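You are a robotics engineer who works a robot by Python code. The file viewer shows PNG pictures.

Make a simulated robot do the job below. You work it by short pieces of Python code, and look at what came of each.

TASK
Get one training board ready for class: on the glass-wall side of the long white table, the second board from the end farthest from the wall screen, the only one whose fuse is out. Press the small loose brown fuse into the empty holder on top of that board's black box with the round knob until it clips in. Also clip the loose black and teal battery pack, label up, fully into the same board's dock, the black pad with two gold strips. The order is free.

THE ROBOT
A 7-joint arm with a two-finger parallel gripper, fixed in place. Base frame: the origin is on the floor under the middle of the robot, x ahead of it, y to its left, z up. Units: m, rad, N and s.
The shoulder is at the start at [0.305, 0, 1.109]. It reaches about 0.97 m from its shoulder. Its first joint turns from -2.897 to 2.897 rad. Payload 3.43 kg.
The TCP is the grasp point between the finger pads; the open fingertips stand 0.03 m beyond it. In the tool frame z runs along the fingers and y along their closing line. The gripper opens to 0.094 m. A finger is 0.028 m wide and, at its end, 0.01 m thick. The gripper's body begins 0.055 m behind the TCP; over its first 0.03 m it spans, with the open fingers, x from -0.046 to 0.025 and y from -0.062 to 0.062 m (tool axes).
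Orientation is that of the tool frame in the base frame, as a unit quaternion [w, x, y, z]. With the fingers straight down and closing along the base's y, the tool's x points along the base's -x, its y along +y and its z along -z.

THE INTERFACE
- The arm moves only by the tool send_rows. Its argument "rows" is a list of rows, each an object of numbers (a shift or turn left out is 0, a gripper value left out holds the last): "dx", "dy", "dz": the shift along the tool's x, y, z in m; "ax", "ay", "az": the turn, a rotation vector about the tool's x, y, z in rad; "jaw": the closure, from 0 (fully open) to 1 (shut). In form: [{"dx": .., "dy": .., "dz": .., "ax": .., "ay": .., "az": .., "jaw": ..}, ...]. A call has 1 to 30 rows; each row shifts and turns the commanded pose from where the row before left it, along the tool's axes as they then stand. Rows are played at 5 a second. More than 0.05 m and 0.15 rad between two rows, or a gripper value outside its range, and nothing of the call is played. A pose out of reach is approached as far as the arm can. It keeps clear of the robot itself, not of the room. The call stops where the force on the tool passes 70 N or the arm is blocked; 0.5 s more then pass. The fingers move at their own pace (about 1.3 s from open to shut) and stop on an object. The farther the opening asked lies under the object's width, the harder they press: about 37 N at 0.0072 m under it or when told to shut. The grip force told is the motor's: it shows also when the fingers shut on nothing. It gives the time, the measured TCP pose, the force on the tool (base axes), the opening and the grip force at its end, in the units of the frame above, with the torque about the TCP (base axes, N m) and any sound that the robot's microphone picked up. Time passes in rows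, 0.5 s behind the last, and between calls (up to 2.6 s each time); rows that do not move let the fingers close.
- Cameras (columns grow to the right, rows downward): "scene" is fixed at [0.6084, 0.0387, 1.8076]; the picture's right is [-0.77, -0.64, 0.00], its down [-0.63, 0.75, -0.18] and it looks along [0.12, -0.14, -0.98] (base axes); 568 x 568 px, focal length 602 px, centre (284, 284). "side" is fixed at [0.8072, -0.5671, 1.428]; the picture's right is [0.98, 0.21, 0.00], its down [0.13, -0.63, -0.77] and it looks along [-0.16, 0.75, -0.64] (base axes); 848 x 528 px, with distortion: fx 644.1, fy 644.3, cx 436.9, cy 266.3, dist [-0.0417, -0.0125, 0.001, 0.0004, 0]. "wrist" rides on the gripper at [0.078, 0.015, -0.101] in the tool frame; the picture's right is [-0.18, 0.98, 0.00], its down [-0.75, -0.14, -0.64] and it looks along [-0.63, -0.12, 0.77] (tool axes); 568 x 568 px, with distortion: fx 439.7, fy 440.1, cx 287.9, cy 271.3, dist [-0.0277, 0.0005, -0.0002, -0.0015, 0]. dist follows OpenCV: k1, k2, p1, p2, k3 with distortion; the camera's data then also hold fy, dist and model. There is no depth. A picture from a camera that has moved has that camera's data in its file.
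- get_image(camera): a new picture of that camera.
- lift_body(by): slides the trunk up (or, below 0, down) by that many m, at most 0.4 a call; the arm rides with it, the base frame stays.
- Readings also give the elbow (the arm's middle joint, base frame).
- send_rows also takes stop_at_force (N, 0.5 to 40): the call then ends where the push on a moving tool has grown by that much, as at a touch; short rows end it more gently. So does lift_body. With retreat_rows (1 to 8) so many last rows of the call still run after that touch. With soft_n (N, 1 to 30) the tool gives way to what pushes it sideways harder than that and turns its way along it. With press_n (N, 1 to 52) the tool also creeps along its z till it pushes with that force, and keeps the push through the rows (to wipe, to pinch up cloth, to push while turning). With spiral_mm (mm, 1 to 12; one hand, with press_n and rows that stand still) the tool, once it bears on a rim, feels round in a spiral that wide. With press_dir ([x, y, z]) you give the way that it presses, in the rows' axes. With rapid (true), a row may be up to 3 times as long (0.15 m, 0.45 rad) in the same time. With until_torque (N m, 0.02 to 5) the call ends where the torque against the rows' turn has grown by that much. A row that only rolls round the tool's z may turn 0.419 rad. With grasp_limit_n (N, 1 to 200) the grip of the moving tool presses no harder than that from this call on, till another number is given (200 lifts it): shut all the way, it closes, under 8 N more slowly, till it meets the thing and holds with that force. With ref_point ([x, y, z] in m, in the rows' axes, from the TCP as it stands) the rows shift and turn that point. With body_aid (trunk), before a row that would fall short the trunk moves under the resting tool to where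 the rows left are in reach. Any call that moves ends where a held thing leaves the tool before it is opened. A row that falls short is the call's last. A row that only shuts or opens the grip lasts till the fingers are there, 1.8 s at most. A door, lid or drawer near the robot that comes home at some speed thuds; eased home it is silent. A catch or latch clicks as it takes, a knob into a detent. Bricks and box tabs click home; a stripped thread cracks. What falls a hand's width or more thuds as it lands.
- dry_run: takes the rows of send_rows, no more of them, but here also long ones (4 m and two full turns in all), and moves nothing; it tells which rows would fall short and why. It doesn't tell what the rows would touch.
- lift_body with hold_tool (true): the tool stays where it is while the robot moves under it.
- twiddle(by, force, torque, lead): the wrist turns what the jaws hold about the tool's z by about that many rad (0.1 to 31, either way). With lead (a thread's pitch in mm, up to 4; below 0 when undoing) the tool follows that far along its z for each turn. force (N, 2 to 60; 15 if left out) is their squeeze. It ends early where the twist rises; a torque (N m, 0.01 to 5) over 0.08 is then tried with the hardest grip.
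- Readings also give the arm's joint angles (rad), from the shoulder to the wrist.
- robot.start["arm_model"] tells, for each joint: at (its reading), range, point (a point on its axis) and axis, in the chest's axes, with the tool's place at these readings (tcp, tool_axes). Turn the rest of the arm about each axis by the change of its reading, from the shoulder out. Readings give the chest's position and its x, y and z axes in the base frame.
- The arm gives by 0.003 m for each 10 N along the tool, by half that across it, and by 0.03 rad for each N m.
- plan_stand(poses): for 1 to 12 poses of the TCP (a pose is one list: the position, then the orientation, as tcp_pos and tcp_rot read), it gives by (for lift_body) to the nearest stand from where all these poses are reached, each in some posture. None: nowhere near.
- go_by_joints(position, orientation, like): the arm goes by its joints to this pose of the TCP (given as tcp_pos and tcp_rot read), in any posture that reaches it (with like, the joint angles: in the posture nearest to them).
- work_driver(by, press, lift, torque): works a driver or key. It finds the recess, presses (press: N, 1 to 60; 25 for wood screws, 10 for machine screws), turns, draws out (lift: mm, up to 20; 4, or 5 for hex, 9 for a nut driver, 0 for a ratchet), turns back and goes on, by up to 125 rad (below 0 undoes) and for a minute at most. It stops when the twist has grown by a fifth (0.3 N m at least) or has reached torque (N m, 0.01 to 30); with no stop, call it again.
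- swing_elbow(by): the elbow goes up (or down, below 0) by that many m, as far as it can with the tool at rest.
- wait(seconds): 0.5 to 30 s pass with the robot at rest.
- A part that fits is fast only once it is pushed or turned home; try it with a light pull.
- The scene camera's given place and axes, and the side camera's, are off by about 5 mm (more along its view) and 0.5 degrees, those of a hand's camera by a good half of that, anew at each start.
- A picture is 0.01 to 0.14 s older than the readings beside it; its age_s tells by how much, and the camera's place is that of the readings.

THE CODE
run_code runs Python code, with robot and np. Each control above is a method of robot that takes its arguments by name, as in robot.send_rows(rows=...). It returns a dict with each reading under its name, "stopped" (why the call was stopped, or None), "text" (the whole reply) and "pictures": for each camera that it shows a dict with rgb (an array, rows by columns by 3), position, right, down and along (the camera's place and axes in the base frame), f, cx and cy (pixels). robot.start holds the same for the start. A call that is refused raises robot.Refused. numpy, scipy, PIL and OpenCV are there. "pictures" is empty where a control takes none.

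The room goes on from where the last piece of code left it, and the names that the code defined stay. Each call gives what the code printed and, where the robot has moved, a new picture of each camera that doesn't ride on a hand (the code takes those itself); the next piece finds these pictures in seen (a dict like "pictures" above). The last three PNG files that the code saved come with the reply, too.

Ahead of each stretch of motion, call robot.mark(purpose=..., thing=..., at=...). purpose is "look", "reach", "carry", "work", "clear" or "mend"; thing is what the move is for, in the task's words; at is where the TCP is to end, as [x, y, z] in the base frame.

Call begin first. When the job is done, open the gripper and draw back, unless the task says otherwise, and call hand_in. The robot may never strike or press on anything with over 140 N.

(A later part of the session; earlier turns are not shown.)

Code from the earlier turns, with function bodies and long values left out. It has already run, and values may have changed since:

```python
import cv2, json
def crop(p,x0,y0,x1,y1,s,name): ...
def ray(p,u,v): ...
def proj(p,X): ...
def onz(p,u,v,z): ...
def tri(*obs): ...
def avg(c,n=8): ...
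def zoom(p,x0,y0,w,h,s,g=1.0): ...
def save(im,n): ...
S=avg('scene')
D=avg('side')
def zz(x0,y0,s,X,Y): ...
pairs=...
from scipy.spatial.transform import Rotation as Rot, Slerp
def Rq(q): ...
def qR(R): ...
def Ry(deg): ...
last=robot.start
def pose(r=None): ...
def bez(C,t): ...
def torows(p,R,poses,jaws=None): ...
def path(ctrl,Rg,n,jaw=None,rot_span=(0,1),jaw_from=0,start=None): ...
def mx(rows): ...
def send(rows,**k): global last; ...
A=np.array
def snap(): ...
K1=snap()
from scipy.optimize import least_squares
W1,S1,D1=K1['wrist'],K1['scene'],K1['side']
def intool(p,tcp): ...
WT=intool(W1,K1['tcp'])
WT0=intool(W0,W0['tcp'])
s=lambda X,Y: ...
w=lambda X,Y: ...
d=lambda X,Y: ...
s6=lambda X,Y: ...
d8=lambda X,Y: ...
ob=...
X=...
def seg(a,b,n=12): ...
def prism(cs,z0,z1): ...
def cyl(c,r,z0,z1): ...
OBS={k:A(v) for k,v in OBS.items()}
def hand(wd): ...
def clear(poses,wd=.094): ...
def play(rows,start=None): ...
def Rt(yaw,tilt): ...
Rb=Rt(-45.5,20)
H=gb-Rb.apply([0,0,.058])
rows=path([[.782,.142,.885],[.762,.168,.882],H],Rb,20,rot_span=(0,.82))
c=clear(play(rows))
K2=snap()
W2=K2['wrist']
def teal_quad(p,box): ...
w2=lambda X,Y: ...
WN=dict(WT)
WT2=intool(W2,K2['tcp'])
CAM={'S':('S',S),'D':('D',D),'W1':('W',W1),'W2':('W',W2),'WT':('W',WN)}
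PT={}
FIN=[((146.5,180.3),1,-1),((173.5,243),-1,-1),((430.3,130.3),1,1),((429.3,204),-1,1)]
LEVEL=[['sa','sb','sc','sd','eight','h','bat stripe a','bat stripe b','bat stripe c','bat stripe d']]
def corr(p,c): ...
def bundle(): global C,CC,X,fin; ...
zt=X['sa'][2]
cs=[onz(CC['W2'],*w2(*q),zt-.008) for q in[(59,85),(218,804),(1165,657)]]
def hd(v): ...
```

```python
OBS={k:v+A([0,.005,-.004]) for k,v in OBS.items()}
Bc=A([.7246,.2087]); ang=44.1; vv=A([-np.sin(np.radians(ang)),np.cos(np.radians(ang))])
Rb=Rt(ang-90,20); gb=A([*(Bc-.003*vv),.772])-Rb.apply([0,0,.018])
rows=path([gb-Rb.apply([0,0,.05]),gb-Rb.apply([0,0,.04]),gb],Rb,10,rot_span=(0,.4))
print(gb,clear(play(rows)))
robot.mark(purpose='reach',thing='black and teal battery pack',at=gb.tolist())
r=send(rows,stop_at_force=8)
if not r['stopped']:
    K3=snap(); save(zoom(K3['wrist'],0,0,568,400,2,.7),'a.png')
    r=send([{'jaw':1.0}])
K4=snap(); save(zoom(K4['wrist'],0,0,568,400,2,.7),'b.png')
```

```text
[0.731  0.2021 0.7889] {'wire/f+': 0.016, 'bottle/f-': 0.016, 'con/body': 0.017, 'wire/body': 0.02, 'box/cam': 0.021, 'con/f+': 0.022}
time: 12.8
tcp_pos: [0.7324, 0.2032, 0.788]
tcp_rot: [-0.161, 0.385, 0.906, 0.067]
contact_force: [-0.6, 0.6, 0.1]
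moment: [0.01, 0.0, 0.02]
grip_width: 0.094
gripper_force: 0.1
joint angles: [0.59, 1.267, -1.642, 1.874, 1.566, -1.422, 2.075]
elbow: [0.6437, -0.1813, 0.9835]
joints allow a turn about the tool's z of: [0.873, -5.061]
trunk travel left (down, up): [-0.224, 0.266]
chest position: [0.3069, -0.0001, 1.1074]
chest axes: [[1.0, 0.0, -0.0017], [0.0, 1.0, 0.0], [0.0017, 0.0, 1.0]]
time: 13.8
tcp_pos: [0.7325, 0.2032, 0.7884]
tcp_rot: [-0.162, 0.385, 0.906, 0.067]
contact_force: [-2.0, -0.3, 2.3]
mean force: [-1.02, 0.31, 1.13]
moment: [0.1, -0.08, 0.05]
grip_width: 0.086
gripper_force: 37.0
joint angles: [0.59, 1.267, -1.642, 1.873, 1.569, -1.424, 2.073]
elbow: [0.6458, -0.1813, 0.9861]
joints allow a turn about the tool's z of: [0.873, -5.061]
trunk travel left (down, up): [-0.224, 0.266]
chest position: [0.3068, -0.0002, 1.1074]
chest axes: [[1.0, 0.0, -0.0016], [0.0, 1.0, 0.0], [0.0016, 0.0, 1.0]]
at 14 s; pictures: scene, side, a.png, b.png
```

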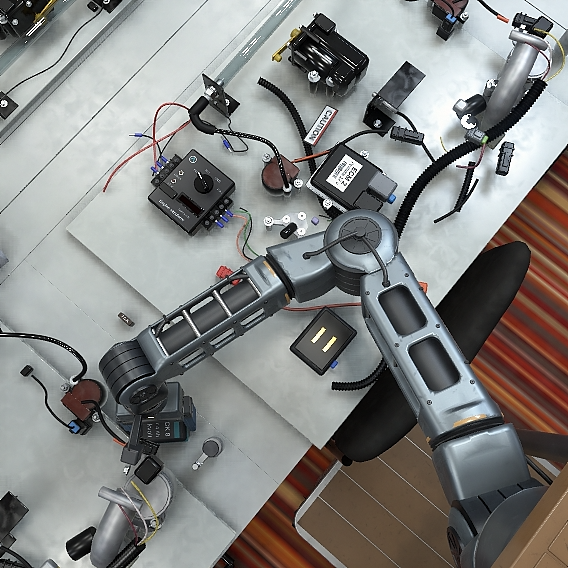

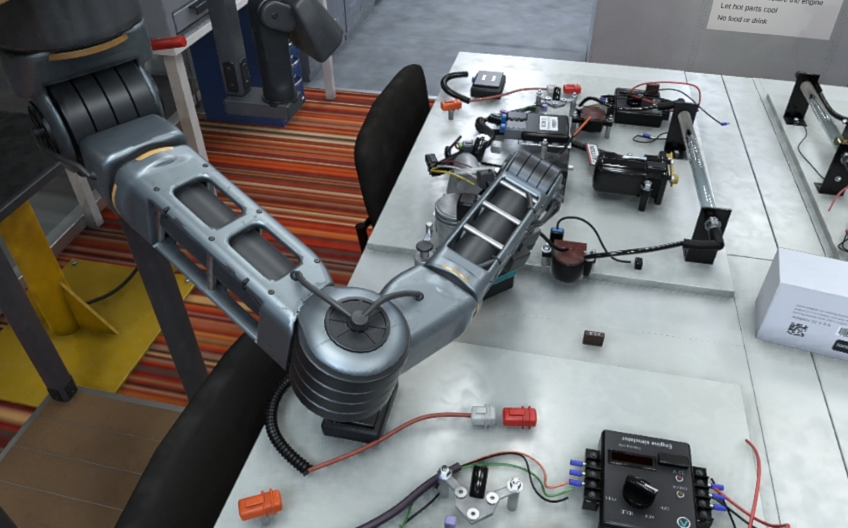

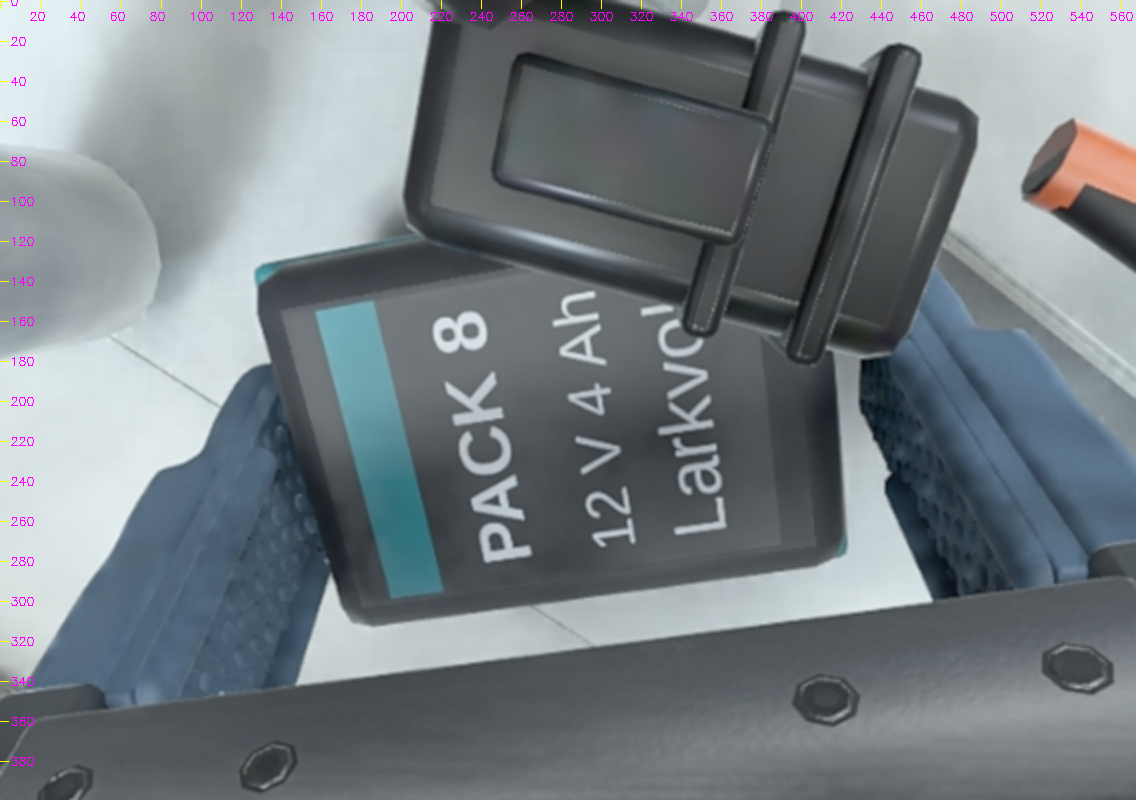

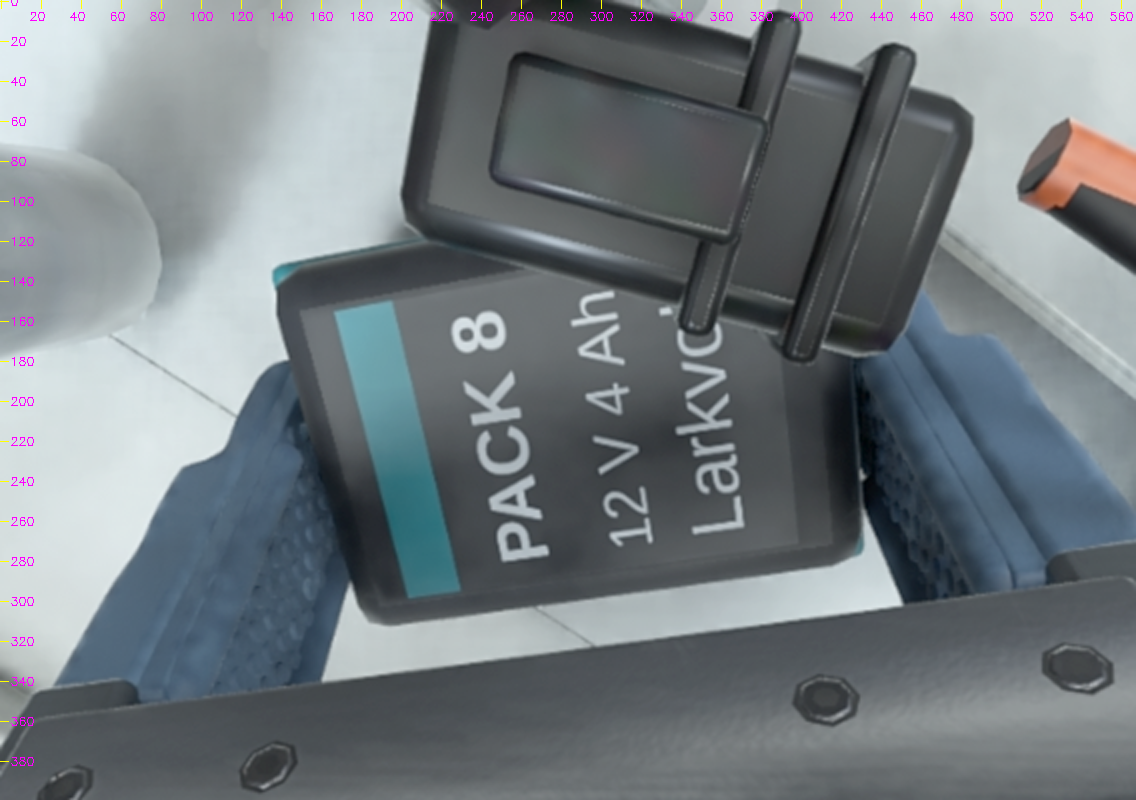

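```python
c0=tri((CC['S'],*zz(125,330,7,478,166)),(CC['D'],*zz(465,265,7,876-630,428)))[0]
o,r_=ray(CC['D'],*zz(465,265,7,868-630,538)); print(c0,o+r_*(c0[1]+.003-o[1])/r_[1])
o,r_=ray(CC['D'],*zz(573,318,14,830-560,382)); print('fuse foot',o+r_*(.1158-o[1])/r_[1])
Dk=np.mean([X[k] for k in X if k.startswith('dock')],0); print(Dk)
Rd=Rt(0.1,20)
Hd=A([Dk[0]+.009+.028,Dk[1]+.008,Dk[2]+.046+.035])
p0,_=pose()
rows=path([p0+A([.04,-.06,.035]),[.72,.04,.915],Hd+A([.03,.03,.025]),Hd],Rd,22,rot_span=(.12,.95))
pl=play(rows); print(mx(rows),clear(pl,.086))
# battery box clearance
Rb_=pose()[1]; Rrel=Rb_.inv()*Rot.from_euler('z',ang,degrees=True); prel=Rb_.inv().apply(A([.7265,.2105,.765])-p0)
md={}
for p,R in pl:
    c=p+R.apply(prel); Q=R*Rrel
    for k,Xo in OBS.items():
        md[k]=min(md.get(k,9),np.linalg.norm(np.maximum(0,np.abs(Q.inv().apply(Xo-c))-[.042,.03,.023]),axis=1).min())
print(md); print(A([p for p,R in pl]))
dr=robot.dry_run(rows=rows)['text']; print(dr)
assert min(md.values())>.012 and min(clear(pl,.086).values())>.012 and 'every' in dr
robot.mark(purpose='carry',thing='black and teal battery pack',at=Hd.tolist())
send(rows)
K5=snap(); save(zoom(K5['wrist'],0,0,568,400,2,.6),'a.png')
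```

```text
[0.7661 0.0874 0.7788] [0.7668 0.0904 0.744 ]
fuse foot [0.9007 0.1158 0.7395]
[ 0.6101 -0.0744  0.7829]
(np.float64(0.022017175001195145), np.float64(0.06593106080886779)) {'wire/f+': 0.019, 'con/body': 0.02, 'wire/body': 0.02, 'bottle/f-': 0.021, 'con/f+': 0.022, 'box/cam': 0.023}
{'con': np.float64(0.017195141080825743), 'box': np.float64(0.04188744571836196), 'can': np.float64(0.02832872257215588), 'bottle': np.float64(0.029046639958852847), 'wire': np.float64(0.03846711150460739), 'yellow': np.float64(0.10458361202201043), 'brown': np.float64(0.04812978087524651)}
[[ 0.7334  0.2017  0.7893]
 [ 0.7359  0.1974  0.7919]
 [ 0.7392  0.1905  0.7962]
 [ 0.7424  0.1809  0.8024]
 [ 0.7447  0.1691  0.8103]
 [ 0.7456  0.1554  0.8194]
 [ 0.7449  0.14    0.8294]
 [ 0.7425  0.1232  0.8397]
 [ 0.7384  0.1054  0.8499]
 [ 0.7328  0.0868  0.8595]
 [ 0.7259  0.0677  0.868 ]
 [ 0.7178  0.0485  0.875 ]
 [ 0.7089  0.0294  0.8802]
 [ 0.6995  0.011   0.8832]
 [ 0.6898 -0.0063  0.884 ]
 [ 0.6804 -0.022   0.8828]
 [ 0.6715 -0.0356  0.8798]
 [ 0.6635 -0.0468  0.8758]
 [ 0.6568 -0.0555  0.8714]
 [ 0.6516 -0.0616  0.8675]
 [ 0.6483 -0.0652  0.8648]
 [ 0.6471 -0.0664  0.8639]]
every row is in reach
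time: 18.5
tcp_pos: [0.6473, -0.0678, 0.8643]
tcp_rot: [-0.175, -0.002, 0.985, 0.003]
contact_force: [0.2, 0.0, -2.7]
moment: [-0.01, -0.04, 0.01]
grip_width: 0.086
gripper_force: 36.5
joint angles: [1.169, 1.48, -1.651, 2.194, 1.752, -1.733, 1.047]
elbow: [0.4971, -0.3535, 1.0653]
joints allow a turn about the tool's z of: [2.094, -4.014]
trunk travel left (down, up): [-0.224, 0.266]
chest position: [0.3069, 0.0, 1.1052]
chest axes: [[1.0, 0.0, -0.0015], [0.0, 1.0, 0.0004], [0.0015, -0.0004, 1.0]]
at 19 s; pictures: scene, side, a.png
```

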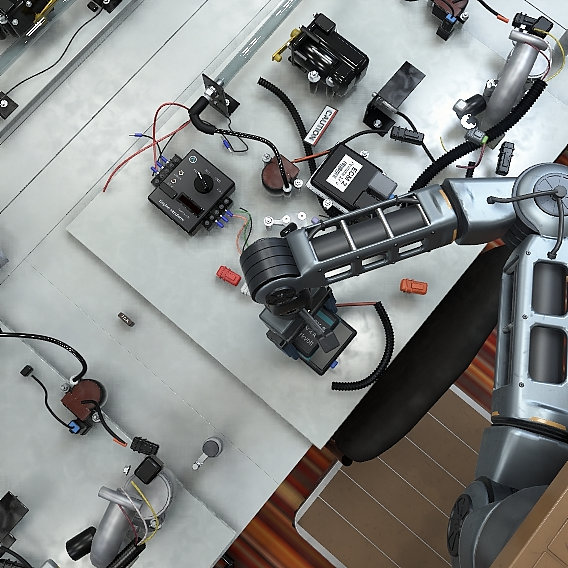

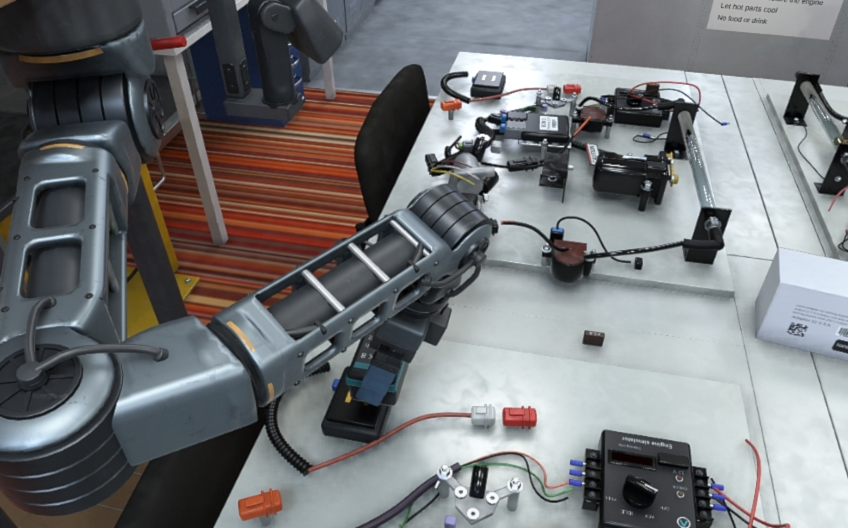

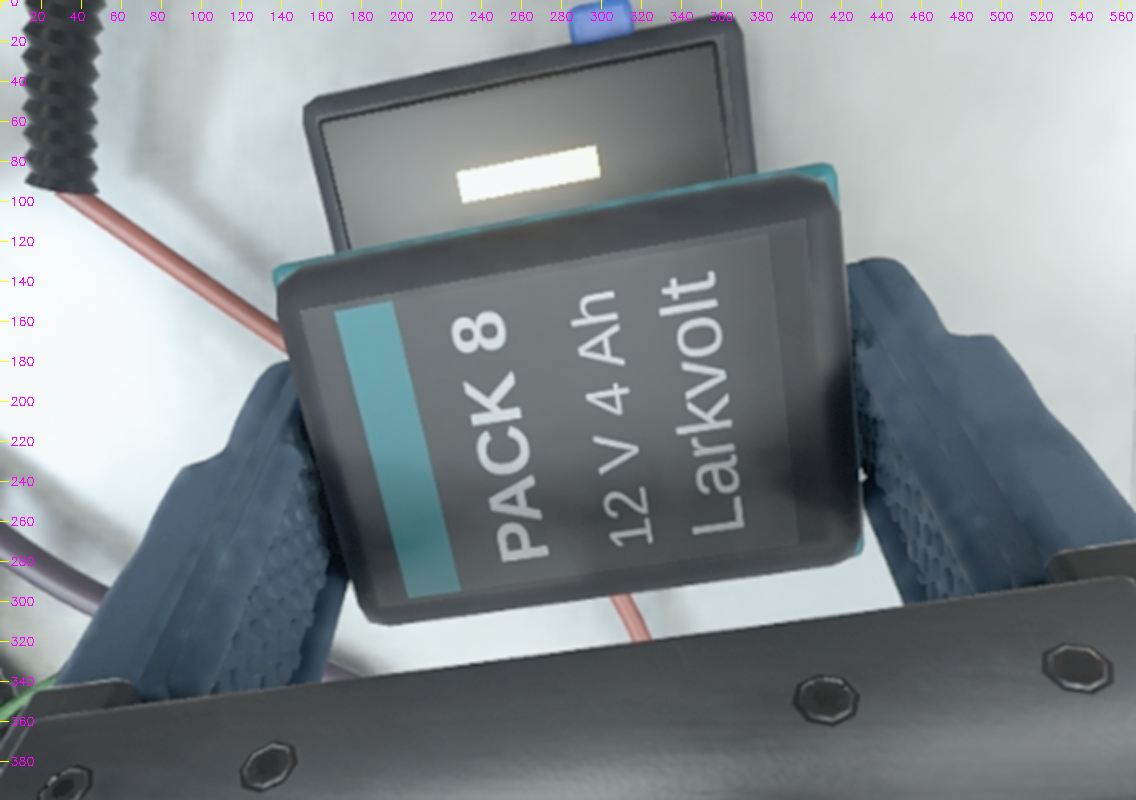

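```python
W5=K5['wrist']; W3=K3['wrist']; W4=K4['wrist']
h=lambda X,Y:zz(0,0,2,X,Y)
CAM['W3']=('W',W3); CAM['W5']=('W',W5)
for k,q in zip(['sa','sb','sc','sd','eight'],[(443,591),(391,598),(315,312),(373,301),(461,331)]): PT[k].append(('W3',h(*q),.8))
PT['dock -x-y'].append(('W5',h(320,121),.8)); PT['dock -x+y'].append(('W5',h(716,41),.8)); PT['gold2'].append(('W5',h(529,174.5),.6))
bundle()
for k in X:
    if k[:4] in('dock','gold') or k[0]=='s': print(k,X[k])
Dk=np.mean([X[k] for k in X if k.startswith('dock')],0); print('dock',Dk,hd(X['dock -x+y']-X['dock -x-y']))
zt=X['sa'][2]+K5['tcp'][0][2]-K4['tcp'][0][2]
cs=A([onz(CC['W5'],*h(*q),zt-.008) for q in[(270,267),(834,160),(864,556)]]); print(cs,(cs[0]+cs[2])/2,hd(cs[1]-cs[0]))
lab=A([onz(CC['W5'],*h(*q),zt) for q in[(461,591),(409,598),(335,312),(392,301),(300,310),(806,218)]]); print(lab,hd(lab[5]-lab[4]),lab[:4].mean(0),lab[4:].mean(0))
print([onz(CC['W5'],*h(*q),Dk[2]) for q in[(320,121),(716,41),(529,174.5)]])
for K in(K1,K2,K3,K4,K5): print(intool(K['wrist'],K['tcp'])['position'])
save(zoom(K5['side'],310,335,110,115,9,.55),'a.png')
```

```text
rms 0.36087848218280033 {'S': array([-0.    ,  0.0012,  0.0003, -0.0055,  0.0029, -0.0022]), 'D': array([ 0.0019, -0.0011,  0.0096,  0.0014,  0.0059, -0.0003]), 'W': array([-0.0003,  0.0033, -0.0006, -0.003 , -0.0016, -0.0016])} [ 0.      0.0004 -0.0002]
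[[ 0.0003 -0.0001 -0.0002  0.0002  0.0003  0.0002]
 [-0.0002  0.0005  0.0003 -0.0005 -0.0001 -0.0003]
 [-0.0006  0.      0.0001  0.     -0.0005 -0.    ]
 [ 0.0006 -0.0002 -0.0002  0.0001  0.0004 -0.    ]
 [-0.0002 -0.0001  0.      0.     -0.0002 -0.    ]]
dock +x-y [ 0.6404 -0.1146  0.7847]
dock -x-y [ 0.5813 -0.1152  0.7851]
dock -x+y [ 0.581  -0.0314  0.7841]
dock +x+y [ 0.6408 -0.0314  0.7844]
gold1 [ 0.6231 -0.0737  0.7864]
gold2 [ 0.5994 -0.0733  0.7862]
sa [0.7244 0.177  0.7891]
sb [0.7182 0.1711 0.7891]
sc [0.6877 0.2026 0.7891]
sd [0.6938 0.2086 0.7891]
dock [ 0.6109 -0.0731  0.7846] 90.22958873601627
[[ 0.6095 -0.1051  0.857 ]
 [ 0.6089 -0.0254  0.857 ]
 [ 0.6661 -0.0249  0.857 ]] [ 0.6378 -0.065   0.857 ] 90.44694787641093
[[ 0.6597 -0.0862  0.865 ]
 [ 0.6597 -0.0943  0.865 ]
 [ 0.6169 -0.0946  0.865 ]
 [ 0.6168 -0.0864  0.865 ]
 [ 0.6158 -0.0993  0.865 ]
 [ 0.6154 -0.0311  0.865 ]] 90.37206886248526 [ 0.6383 -0.0904  0.865 ] [ 0.6156 -0.0652  0.865 ]
[array([ 0.5812, -0.1154,  0.7846]), array([ 0.581 , -0.0314,  0.7846]), array([ 0.5993, -0.0735,  0.7846])]
[ 0.0759  0.0142 -0.1014]
[ 0.0774  0.016  -0.1018]
[ 0.0771  0.013  -0.1014]
[ 0.0758  0.0146 -0.1001]
[ 0.0769  0.0167 -0.0991]
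at 19 s; pictures: a.png
```

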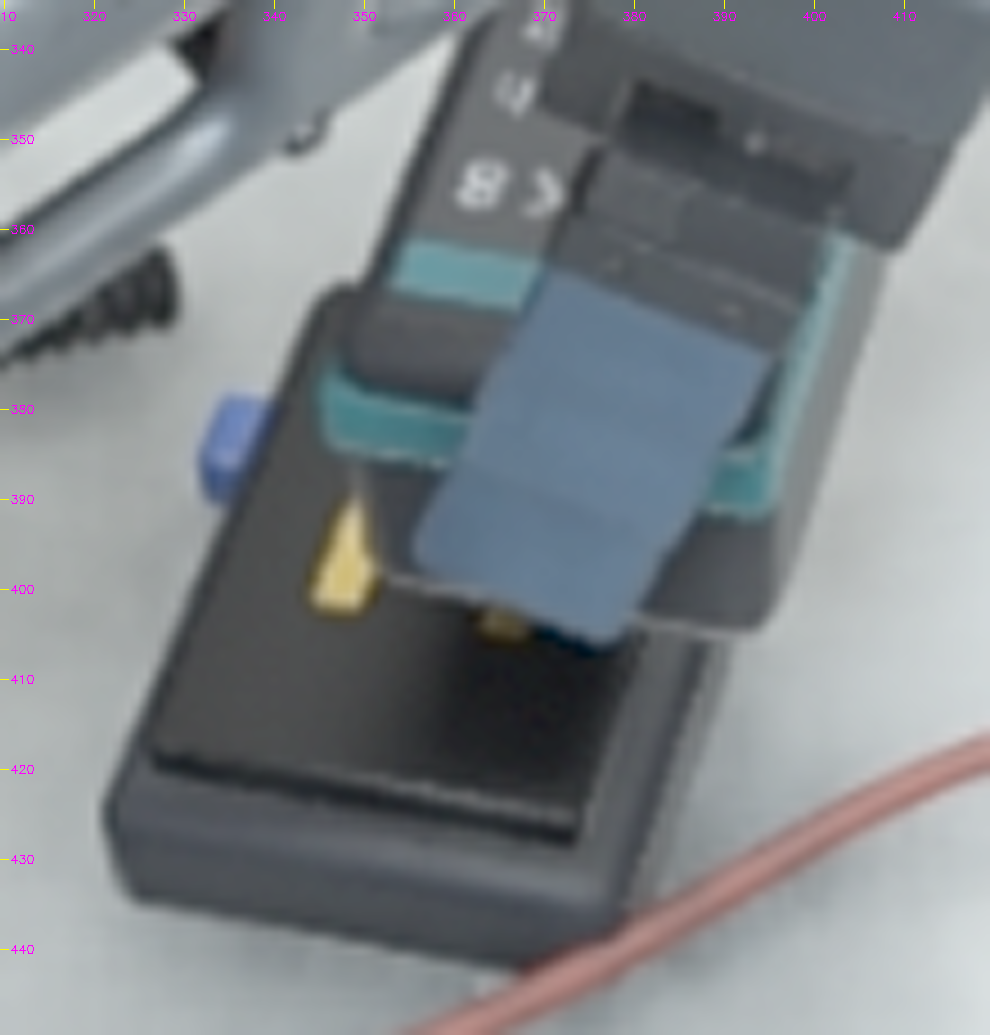

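```python
p0,Rn=pose(); sh=A([-.0269,-.0082,0]); Rg=Rot.from_euler('z',-.2,degrees=True)*Rn
g=p0+sh+A([0,0,-.027])
robot.mark(purpose='carry',thing='black and teal battery pack',at=(g-A([0,0,.008])).tolist())
send(path([p0+sh*.8+A([0,0,-.008]),p0+sh+A([0,0,-.015]),g],Rg,7))
K6=snap(); save(zoom(K6['wrist'],0,0,568,400,2,.6),'a.png'); save(zoom(K6['side'],300,335,110,115,9,.55),'b.png')
print(K6['wrist']['position']-W5['position'],K6['tcp'][0]-K5['tcp'][0])
```

```text
time: 20.2
tcp_pos: [0.6185, -0.0752, 0.8358]
tcp_rot: [-0.176, -0.002, 0.984, 0.003]
contact_force: [-1.0, 1.4, -0.4]
moment: [-0.01, 0.06, 0.0]
grip_width: 0.086
gripper_force: 37.1
joint angles: [1.23, 1.449, -1.726, 2.255, 1.682, -1.705, 1.047]
elbow: [0.4746, -0.3613, 1.0515]
joints allow a turn about the tool's z of: [1.92, -4.014]
trunk travel left (down, up): [-0.224, 0.266]
chest position: [0.3066, -0.0006, 1.1079]
chest axes: [[1.0, 0.0, -0.0014], [0.0, 1.0, 0.0004], [0.0014, -0.0004, 1.0]]
[-0.0272 -0.0108 -0.0253] [-0.0288 -0.0074 -0.0285]
at 20 s; pictures: scene, side, a.png, b.png
```

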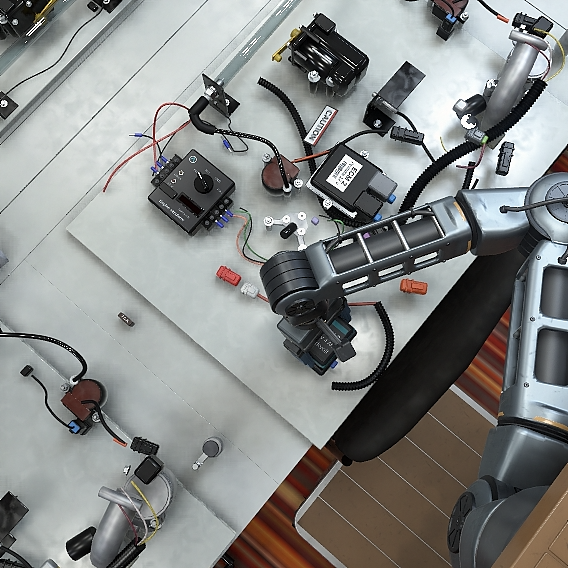

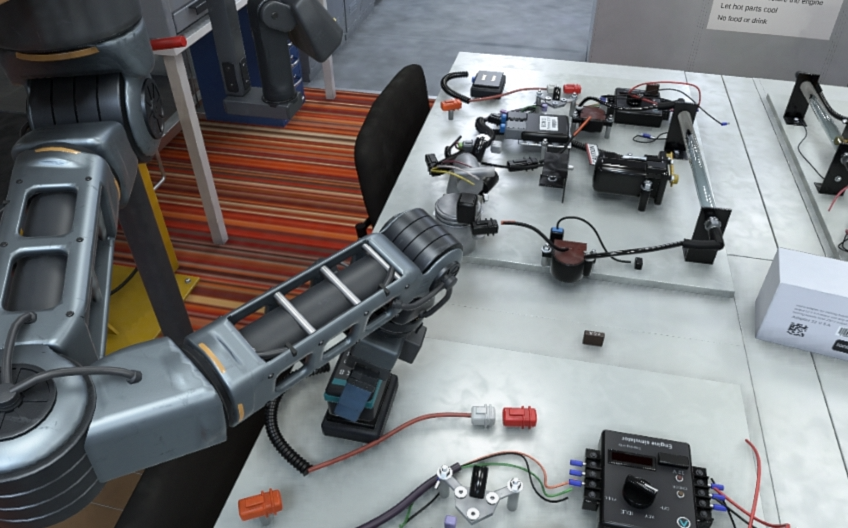

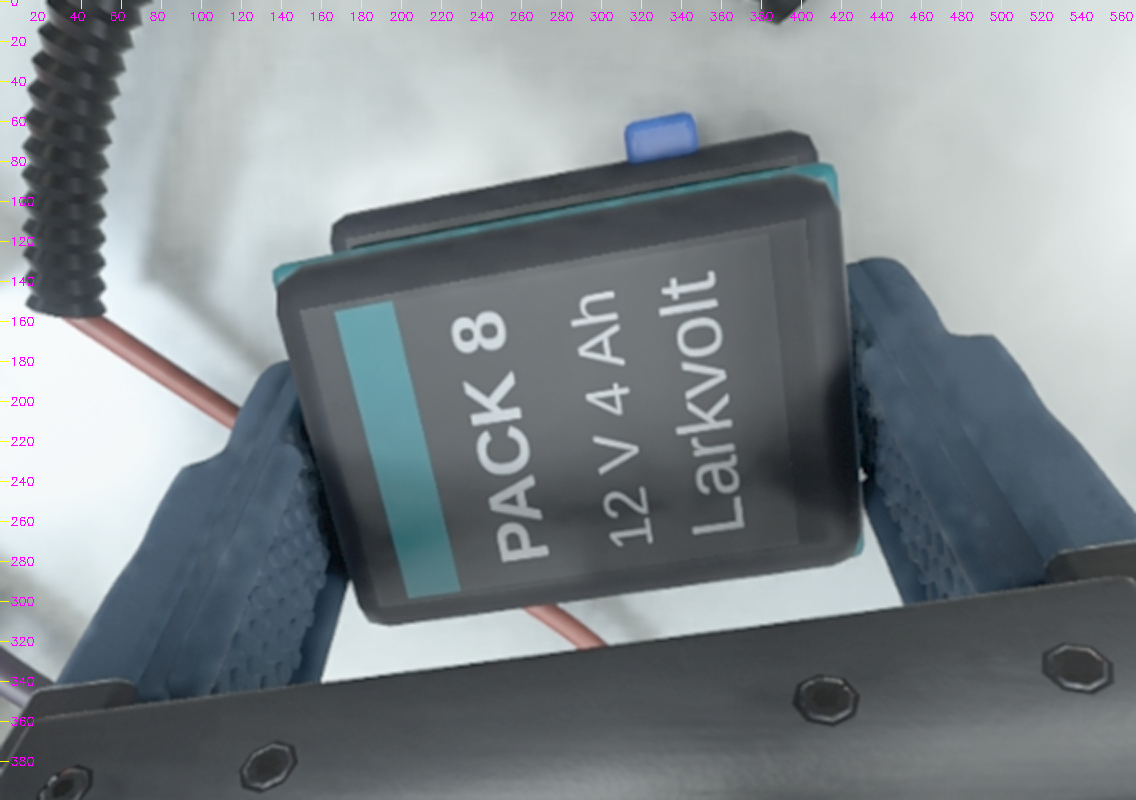

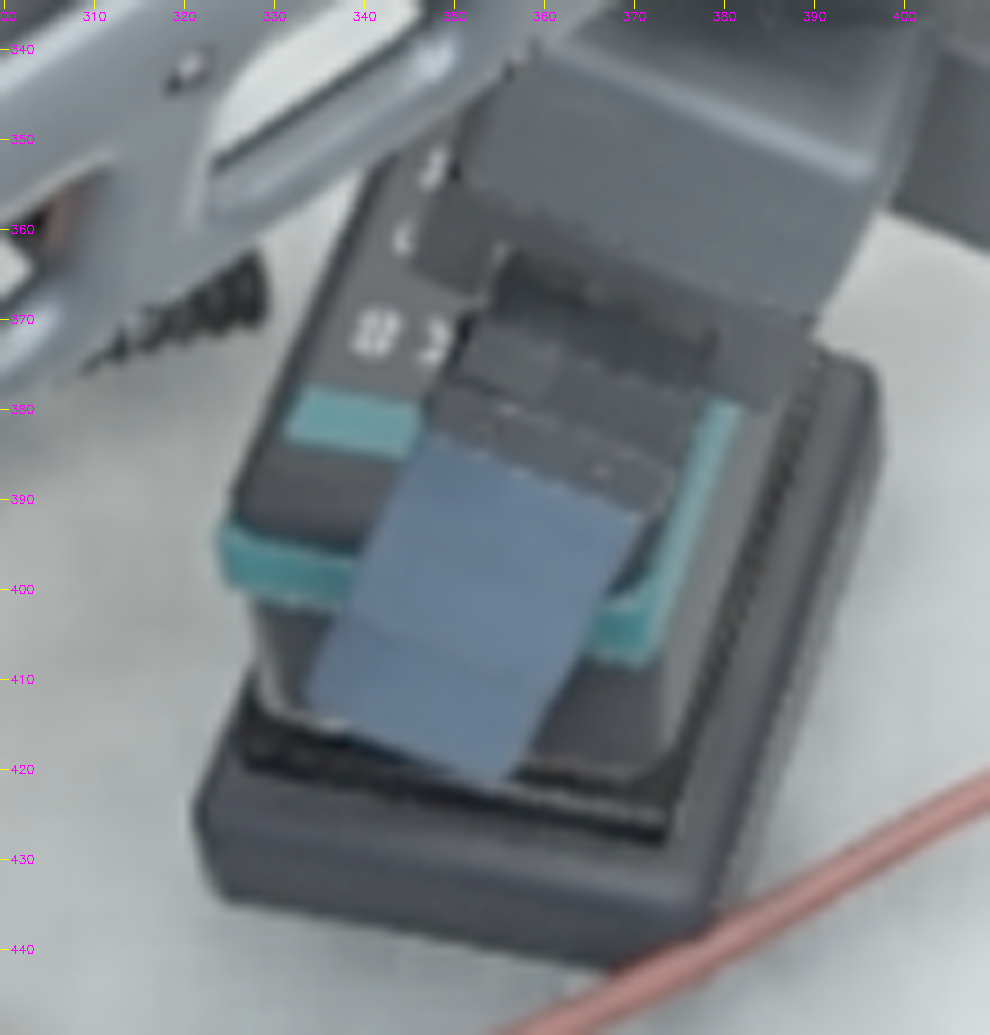

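```python
W6=corr(K6['wrist'],C['W'])
def blue(p,box):
    x0,y0,x1,y1=box; a=p['rgb'][y0:y1,x0:x1].astype(float); m=(a[...,2]-a[...,0])>45; ys,xs=np.nonzero(m); return xs.min()+x0,xs.max()+x0,ys.max()+y0
for Wc,qs,dz in[(CC['W5'],[(301,99),(741,14),(575,45)],0),(W6,[(329,217),(815,127),(631,164)],None)]:
    dz=Wc['position'][2]-CC['W5']['position'][2]
    b=A([onz(Wc,*h(*q),.857+dz) for q in[(270,267),(834,160),(864,556)]]); dd=A([onz(Wc,*h(*q),.777) for q in qs])
    print((b[0]+b[2])/2,dd,dd[:2].mean(0)-(b[0]+b[2])/2,hd(b[1]-b[0]),hd(dd[1]-dd[0]))
```

```text
[ 0.6378 -0.065   0.857 ] [[ 0.5751 -0.1208  0.777 ]
 [ 0.5758 -0.025   0.777 ]
 [ 0.5755 -0.0599  0.777 ]] [-0.0624 -0.0078 -0.08  ] 90.446947876411 89.56776666445339
[ 0.6104 -0.0757  0.8317] [[ 0.5737 -0.1232  0.777 ]
 [ 0.574  -0.0273  0.777 ]
 [ 0.5745 -0.0624  0.777 ]] [-0.0366  0.0004 -0.0547] 90.28483945007198 89.83794055555501
at 20 s; pictures: none, as the robot has not moved
```

```python
def line(dv,n,jaw=None):
    p,R=pose(); return torows(p,R,[(p+A(dv)*i/n,R) for i in range(1,n+1)],[jaw]*n)
robot.mark(purpose='work',thing='battery pack into the dock',at=[.6185,-.0755,.828])
r=send(line([-.0008,0,-.004],2)+line([-.0008,0,-.021],14),stop_at_force=30)
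K7=snap(); save(zoom(K7['wrist'],0,0,568,400,2,.6),'a.png'); save(zoom(K7['side'],300,335,110,115,9,.55),'b.png')
```

```text
time: 22.2
tcp_pos: [0.6192, -0.0749, 0.8343]
tcp_rot: [-0.174, -0.002, 0.985, 0.0]
contact_force: [-5.2, 0.4, -0.3]
moment: [0.47, -0.47, -0.32]
grip_width: 0.086
gripper_force: 36.9
joint angles: [1.23, 1.445, -1.728, 2.257, 1.677, -1.707, 1.052]
elbow: [0.4754, -0.3629, 1.0512]
joints allow a turn about the tool's z of: [1.92, -4.014]
trunk travel left (down, up): [-0.223, 0.267]
chest position: [0.3066, -0.0006, 1.1074]
chest axes: [[1.0, -0.0001, -0.0013], [0.0001, 1.0, 0.0004], [0.0013, -0.0004, 1.0]]
heard: snap
stopped in row 8: the force on the tool changed by as much as was asked; the commanded pose now lies on the row's line, as far along as the tool got
at 22 s; pictures: scene, side, a.png, b.png
```

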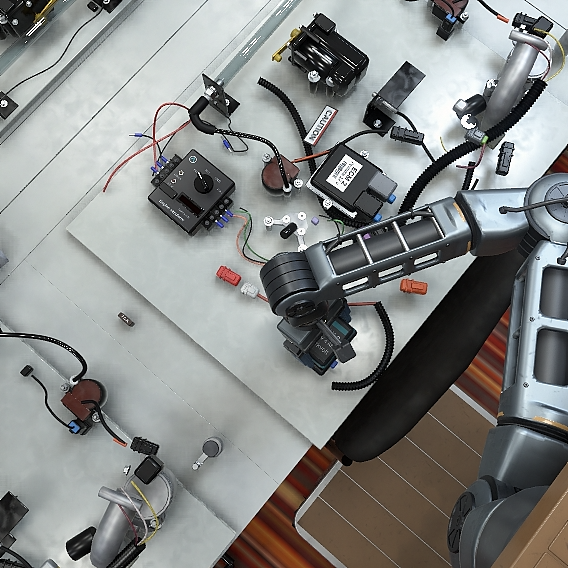

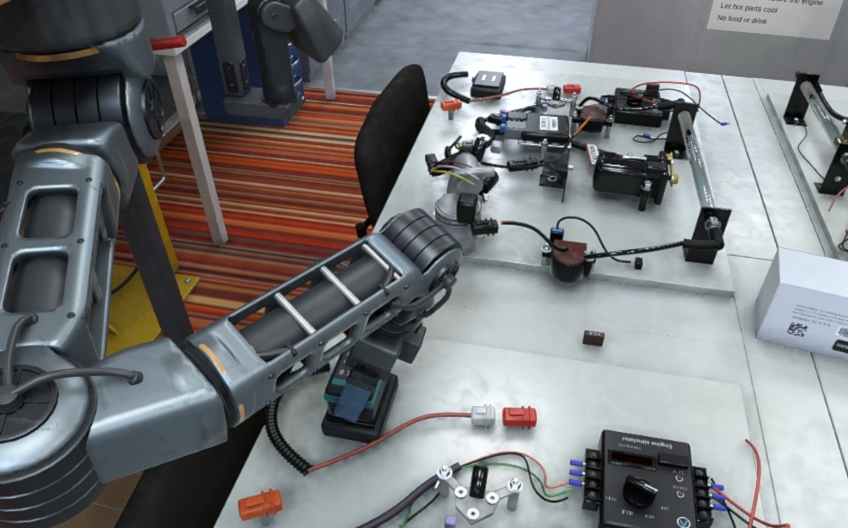

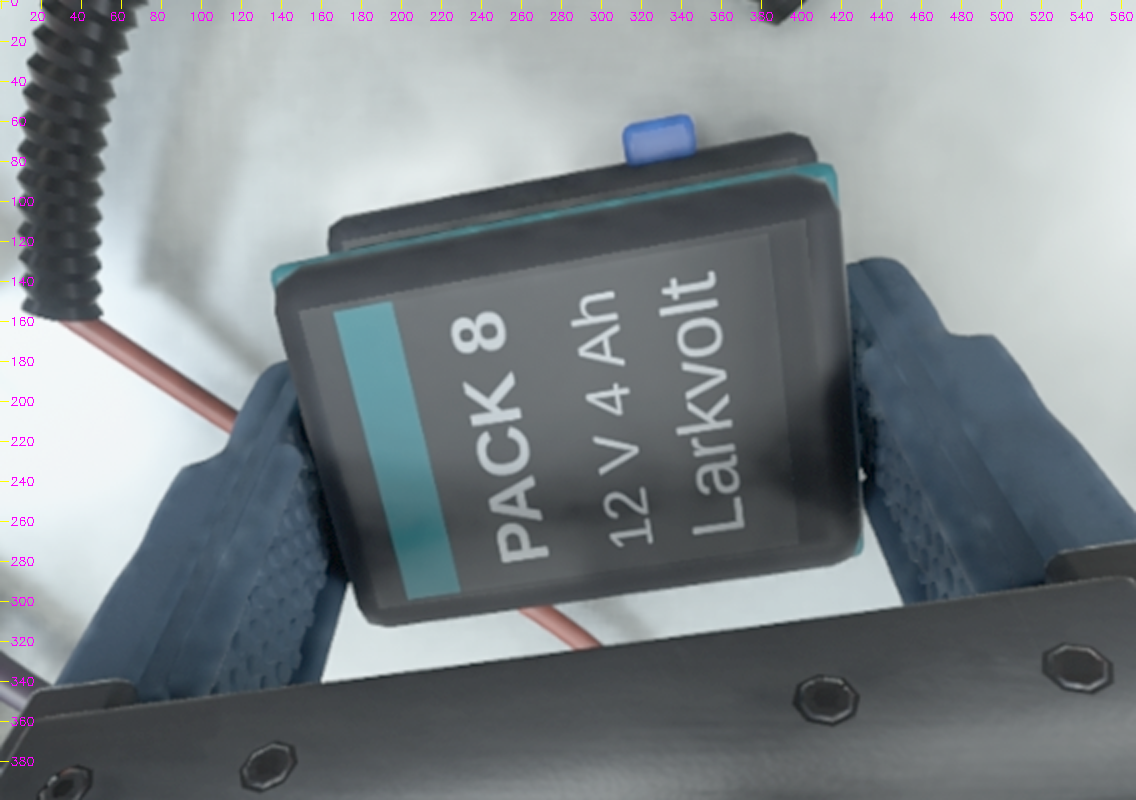

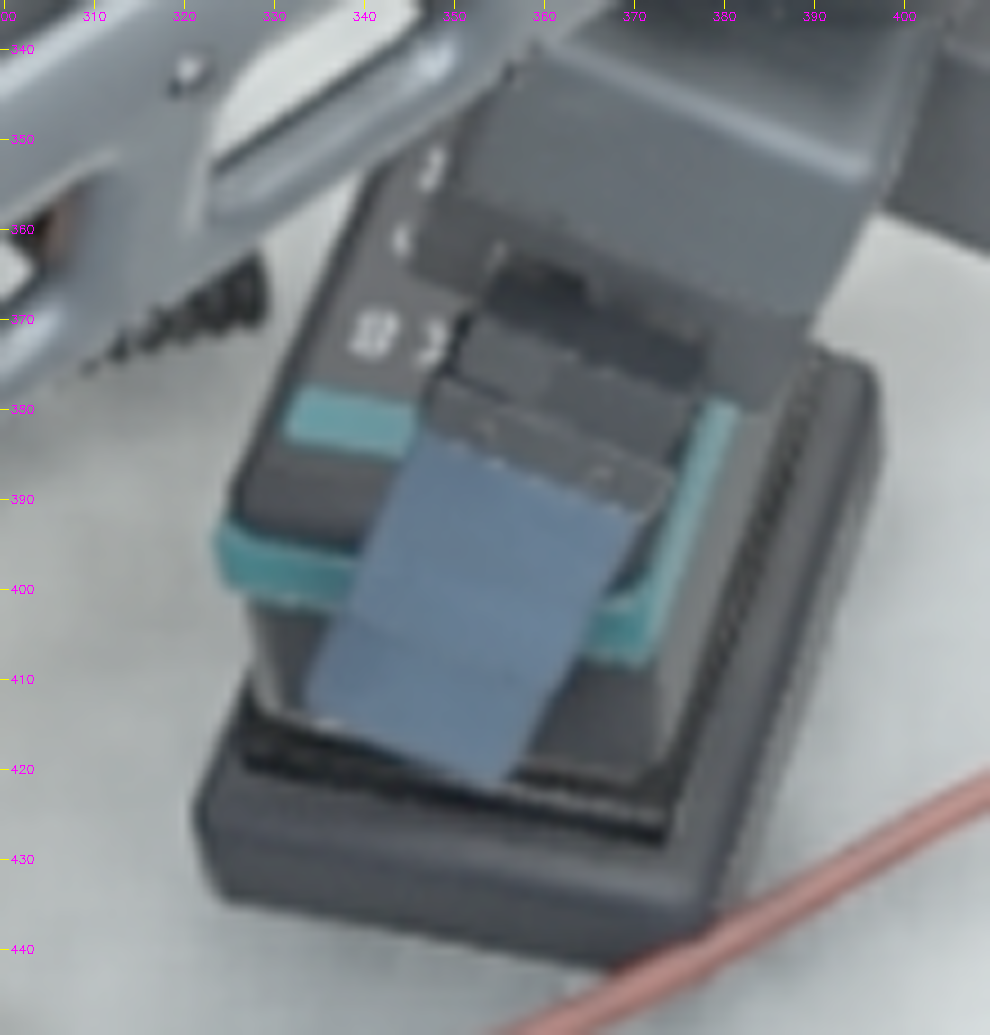

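```python
robot.mark(purpose='work',thing='battery pack, light pull to check the clip',at=[.619,-.075,.836])
r=send(line([0,0,.007],7),stop_at_force=9)
K8=snap(); save(np.hstack([zoom(K7['side'],310,360,90,90,7,.55),zoom(K8['side'],310,360,90,90,7,.55)]),'b.png')
print(blue(K7['wrist'],(280,30,380,100)),blue(K8['wrist'],(280,30,380,100)))
```

```text
time: 23.6
tcp_pos: [0.6192, -0.0749, 0.8343]
tcp_rot: [-0.174, -0.002, 0.985, 0.0]
contact_force: [2.6, 6.9, -5.1]
moment: [-0.71, 0.45, 0.32]
grip_width: 0.086
gripper_force: 37.0
joint angles: [1.23, 1.443, -1.728, 2.258, 1.677, -1.707, 1.052]
elbow: [0.4728, -0.3621, 1.0513]
joints allow a turn about the tool's z of: [1.92, -4.014]
trunk travel left (down, up): [-0.223, 0.267]
chest position: [0.3068, -0.0004, 1.1077]
chest axes: [[1.0, 0.0, -0.0016], [0.0, 1.0, 0.0003], [0.0016, -0.0003, 1.0]]
stopped in row 4: the force on the tool changed by as much as was asked; the commanded pose now lies on the row's line, as far along as the tool got
(np.int64(311), np.int64(379), np.int64(95)) (np.int64(311), np.int64(379), np.int64(98))
at 24 s; pictures: scene, side, b.png
```

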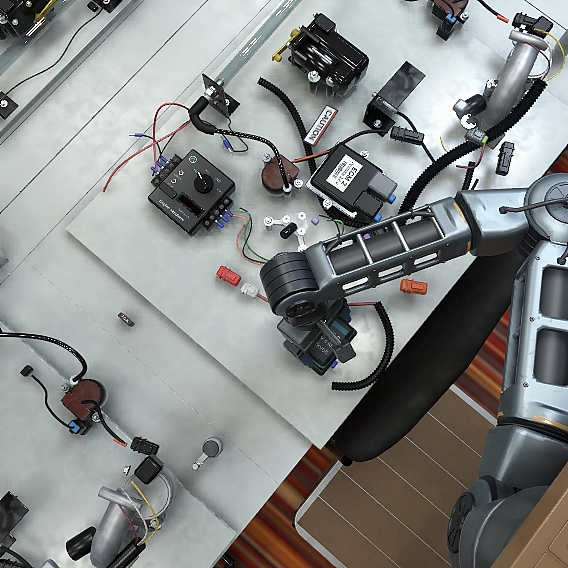

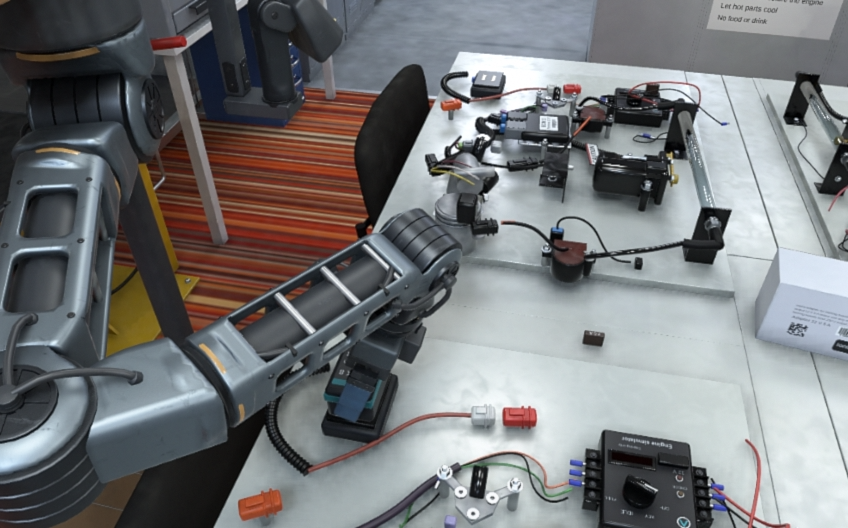

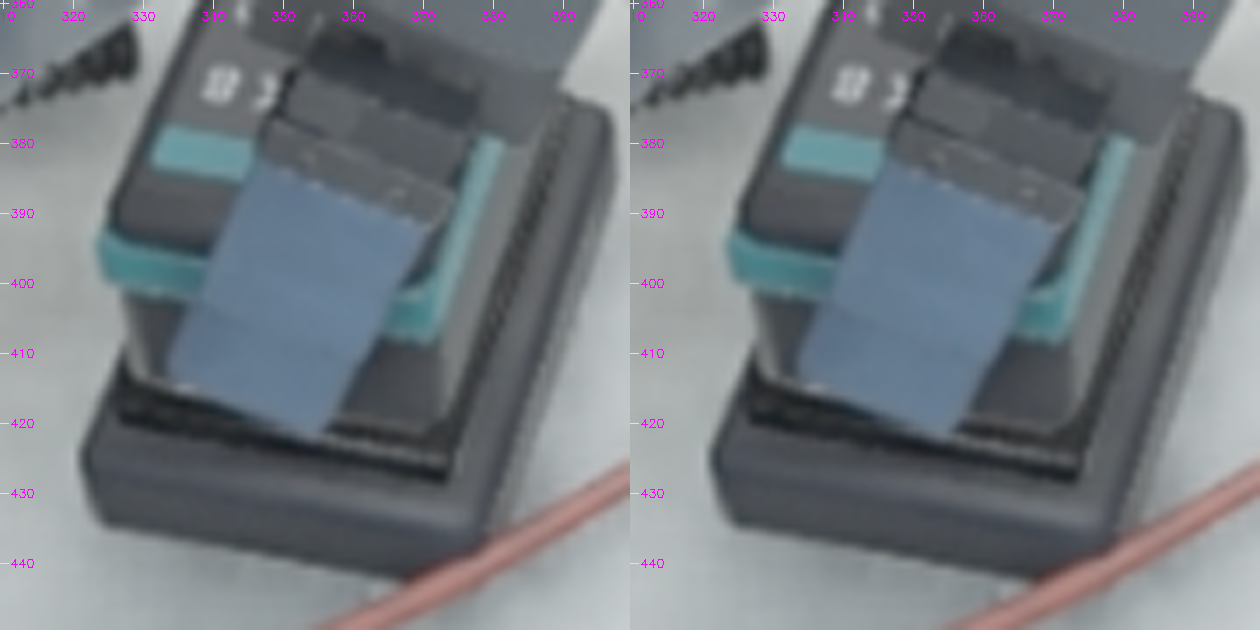

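```python
Fz=np.mean([X[k] for k in X if k.startswith('fuse')],0); Ho=np.mean([X[k] for k in X if k.startswith('hold')],0); print(Fz,Ho)
p0,Rn=pose(); up=p0+A([.016,0,.05])
robot.mark(purpose='clear',thing='black and teal battery pack',at=up.tolist())
send([{'jaw':0.0}]+path([up],Rn,4))
assert last['grip_width']>.092
Hf=A([Fz[0]-.002,Fz[1],Fz[2]+.06])
rows=path([up+A([.06,.02,.04]),Hf+A([-.04,-.03,.09]),Hf],Ry(0.3),16,jaw=.62,jaw_from=.35)
print(mx(rows)); assert 'every' in robot.dry_run(rows=rows)['text']
robot.mark(purpose='reach',thing='small brown fuse',at=Hf.tolist())
send(rows)
K9=snap(); save(zoom(K9['wrist'],0,0,568,400,2,.7),'a.png'); save(np.hstack([zoom(K9['side'],310,340,100,110,6,.55),zoom(K9['scene'],275,285,100,110,6,.55)]),'b.png')
```

```text
[0.8996 0.1198 0.7611] [ 0.9875 -0.0978  0.7956]
time: 26.3
tcp_pos: [0.6338, -0.0757, 0.8843]
tcp_rot: [-0.172, -0.002, 0.985, 0.003]
contact_force: [0.0, -0.2, -0.2]
moment: [-0.02, 0.0, 0.03]
grip_width: 0.0939
gripper_force: 0.0
joint angles: [1.206, 1.56, -1.651, 2.238, 1.812, -1.686, 1.038]
elbow: [0.4869, -0.362, 1.1012]
joints allow a turn about the tool's z of: [2.094, -4.014]
trunk travel left (down, up): [-0.223, 0.267]
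chest position: [0.3071, 0.0003, 1.1083]
chest axes: [[1.0, 0.0, -0.0014], [0.0, 1.0, 0.0004], [0.0014, -0.0004, 1.0]]
(np.float64(0.03333739001877426), np.float64(0.03225039791276355))
time: 29.7
tcp_pos: [0.8948, 0.1186, 0.8194]
tcp_rot: [0.0, -0.001, 1.0, -0.003]
contact_force: [0.4, -0.6, -0.9]
moment: [-0.02, -0.02, 0.04]
grip_width: 0.0358
gripper_force: 0.1
joint angles: [0.508, 1.492, -1.679, 1.517, 1.492, -1.464, 1.016]
elbow: [0.6765, -0.1597, 1.0694]
joints allow a turn about the tool's z of: [1.92, -4.014]
trunk travel left (down, up): [-0.223, 0.267]
chest position: [0.3075, -0.0006, 1.1029]
chest axes: [[1.0, 0.0, -0.0018], [0.0, 1.0, -0.0001], [0.0018, 0.0001, 1.0]]
at 30 s; pictures: scene, side, a.png, b.png
```

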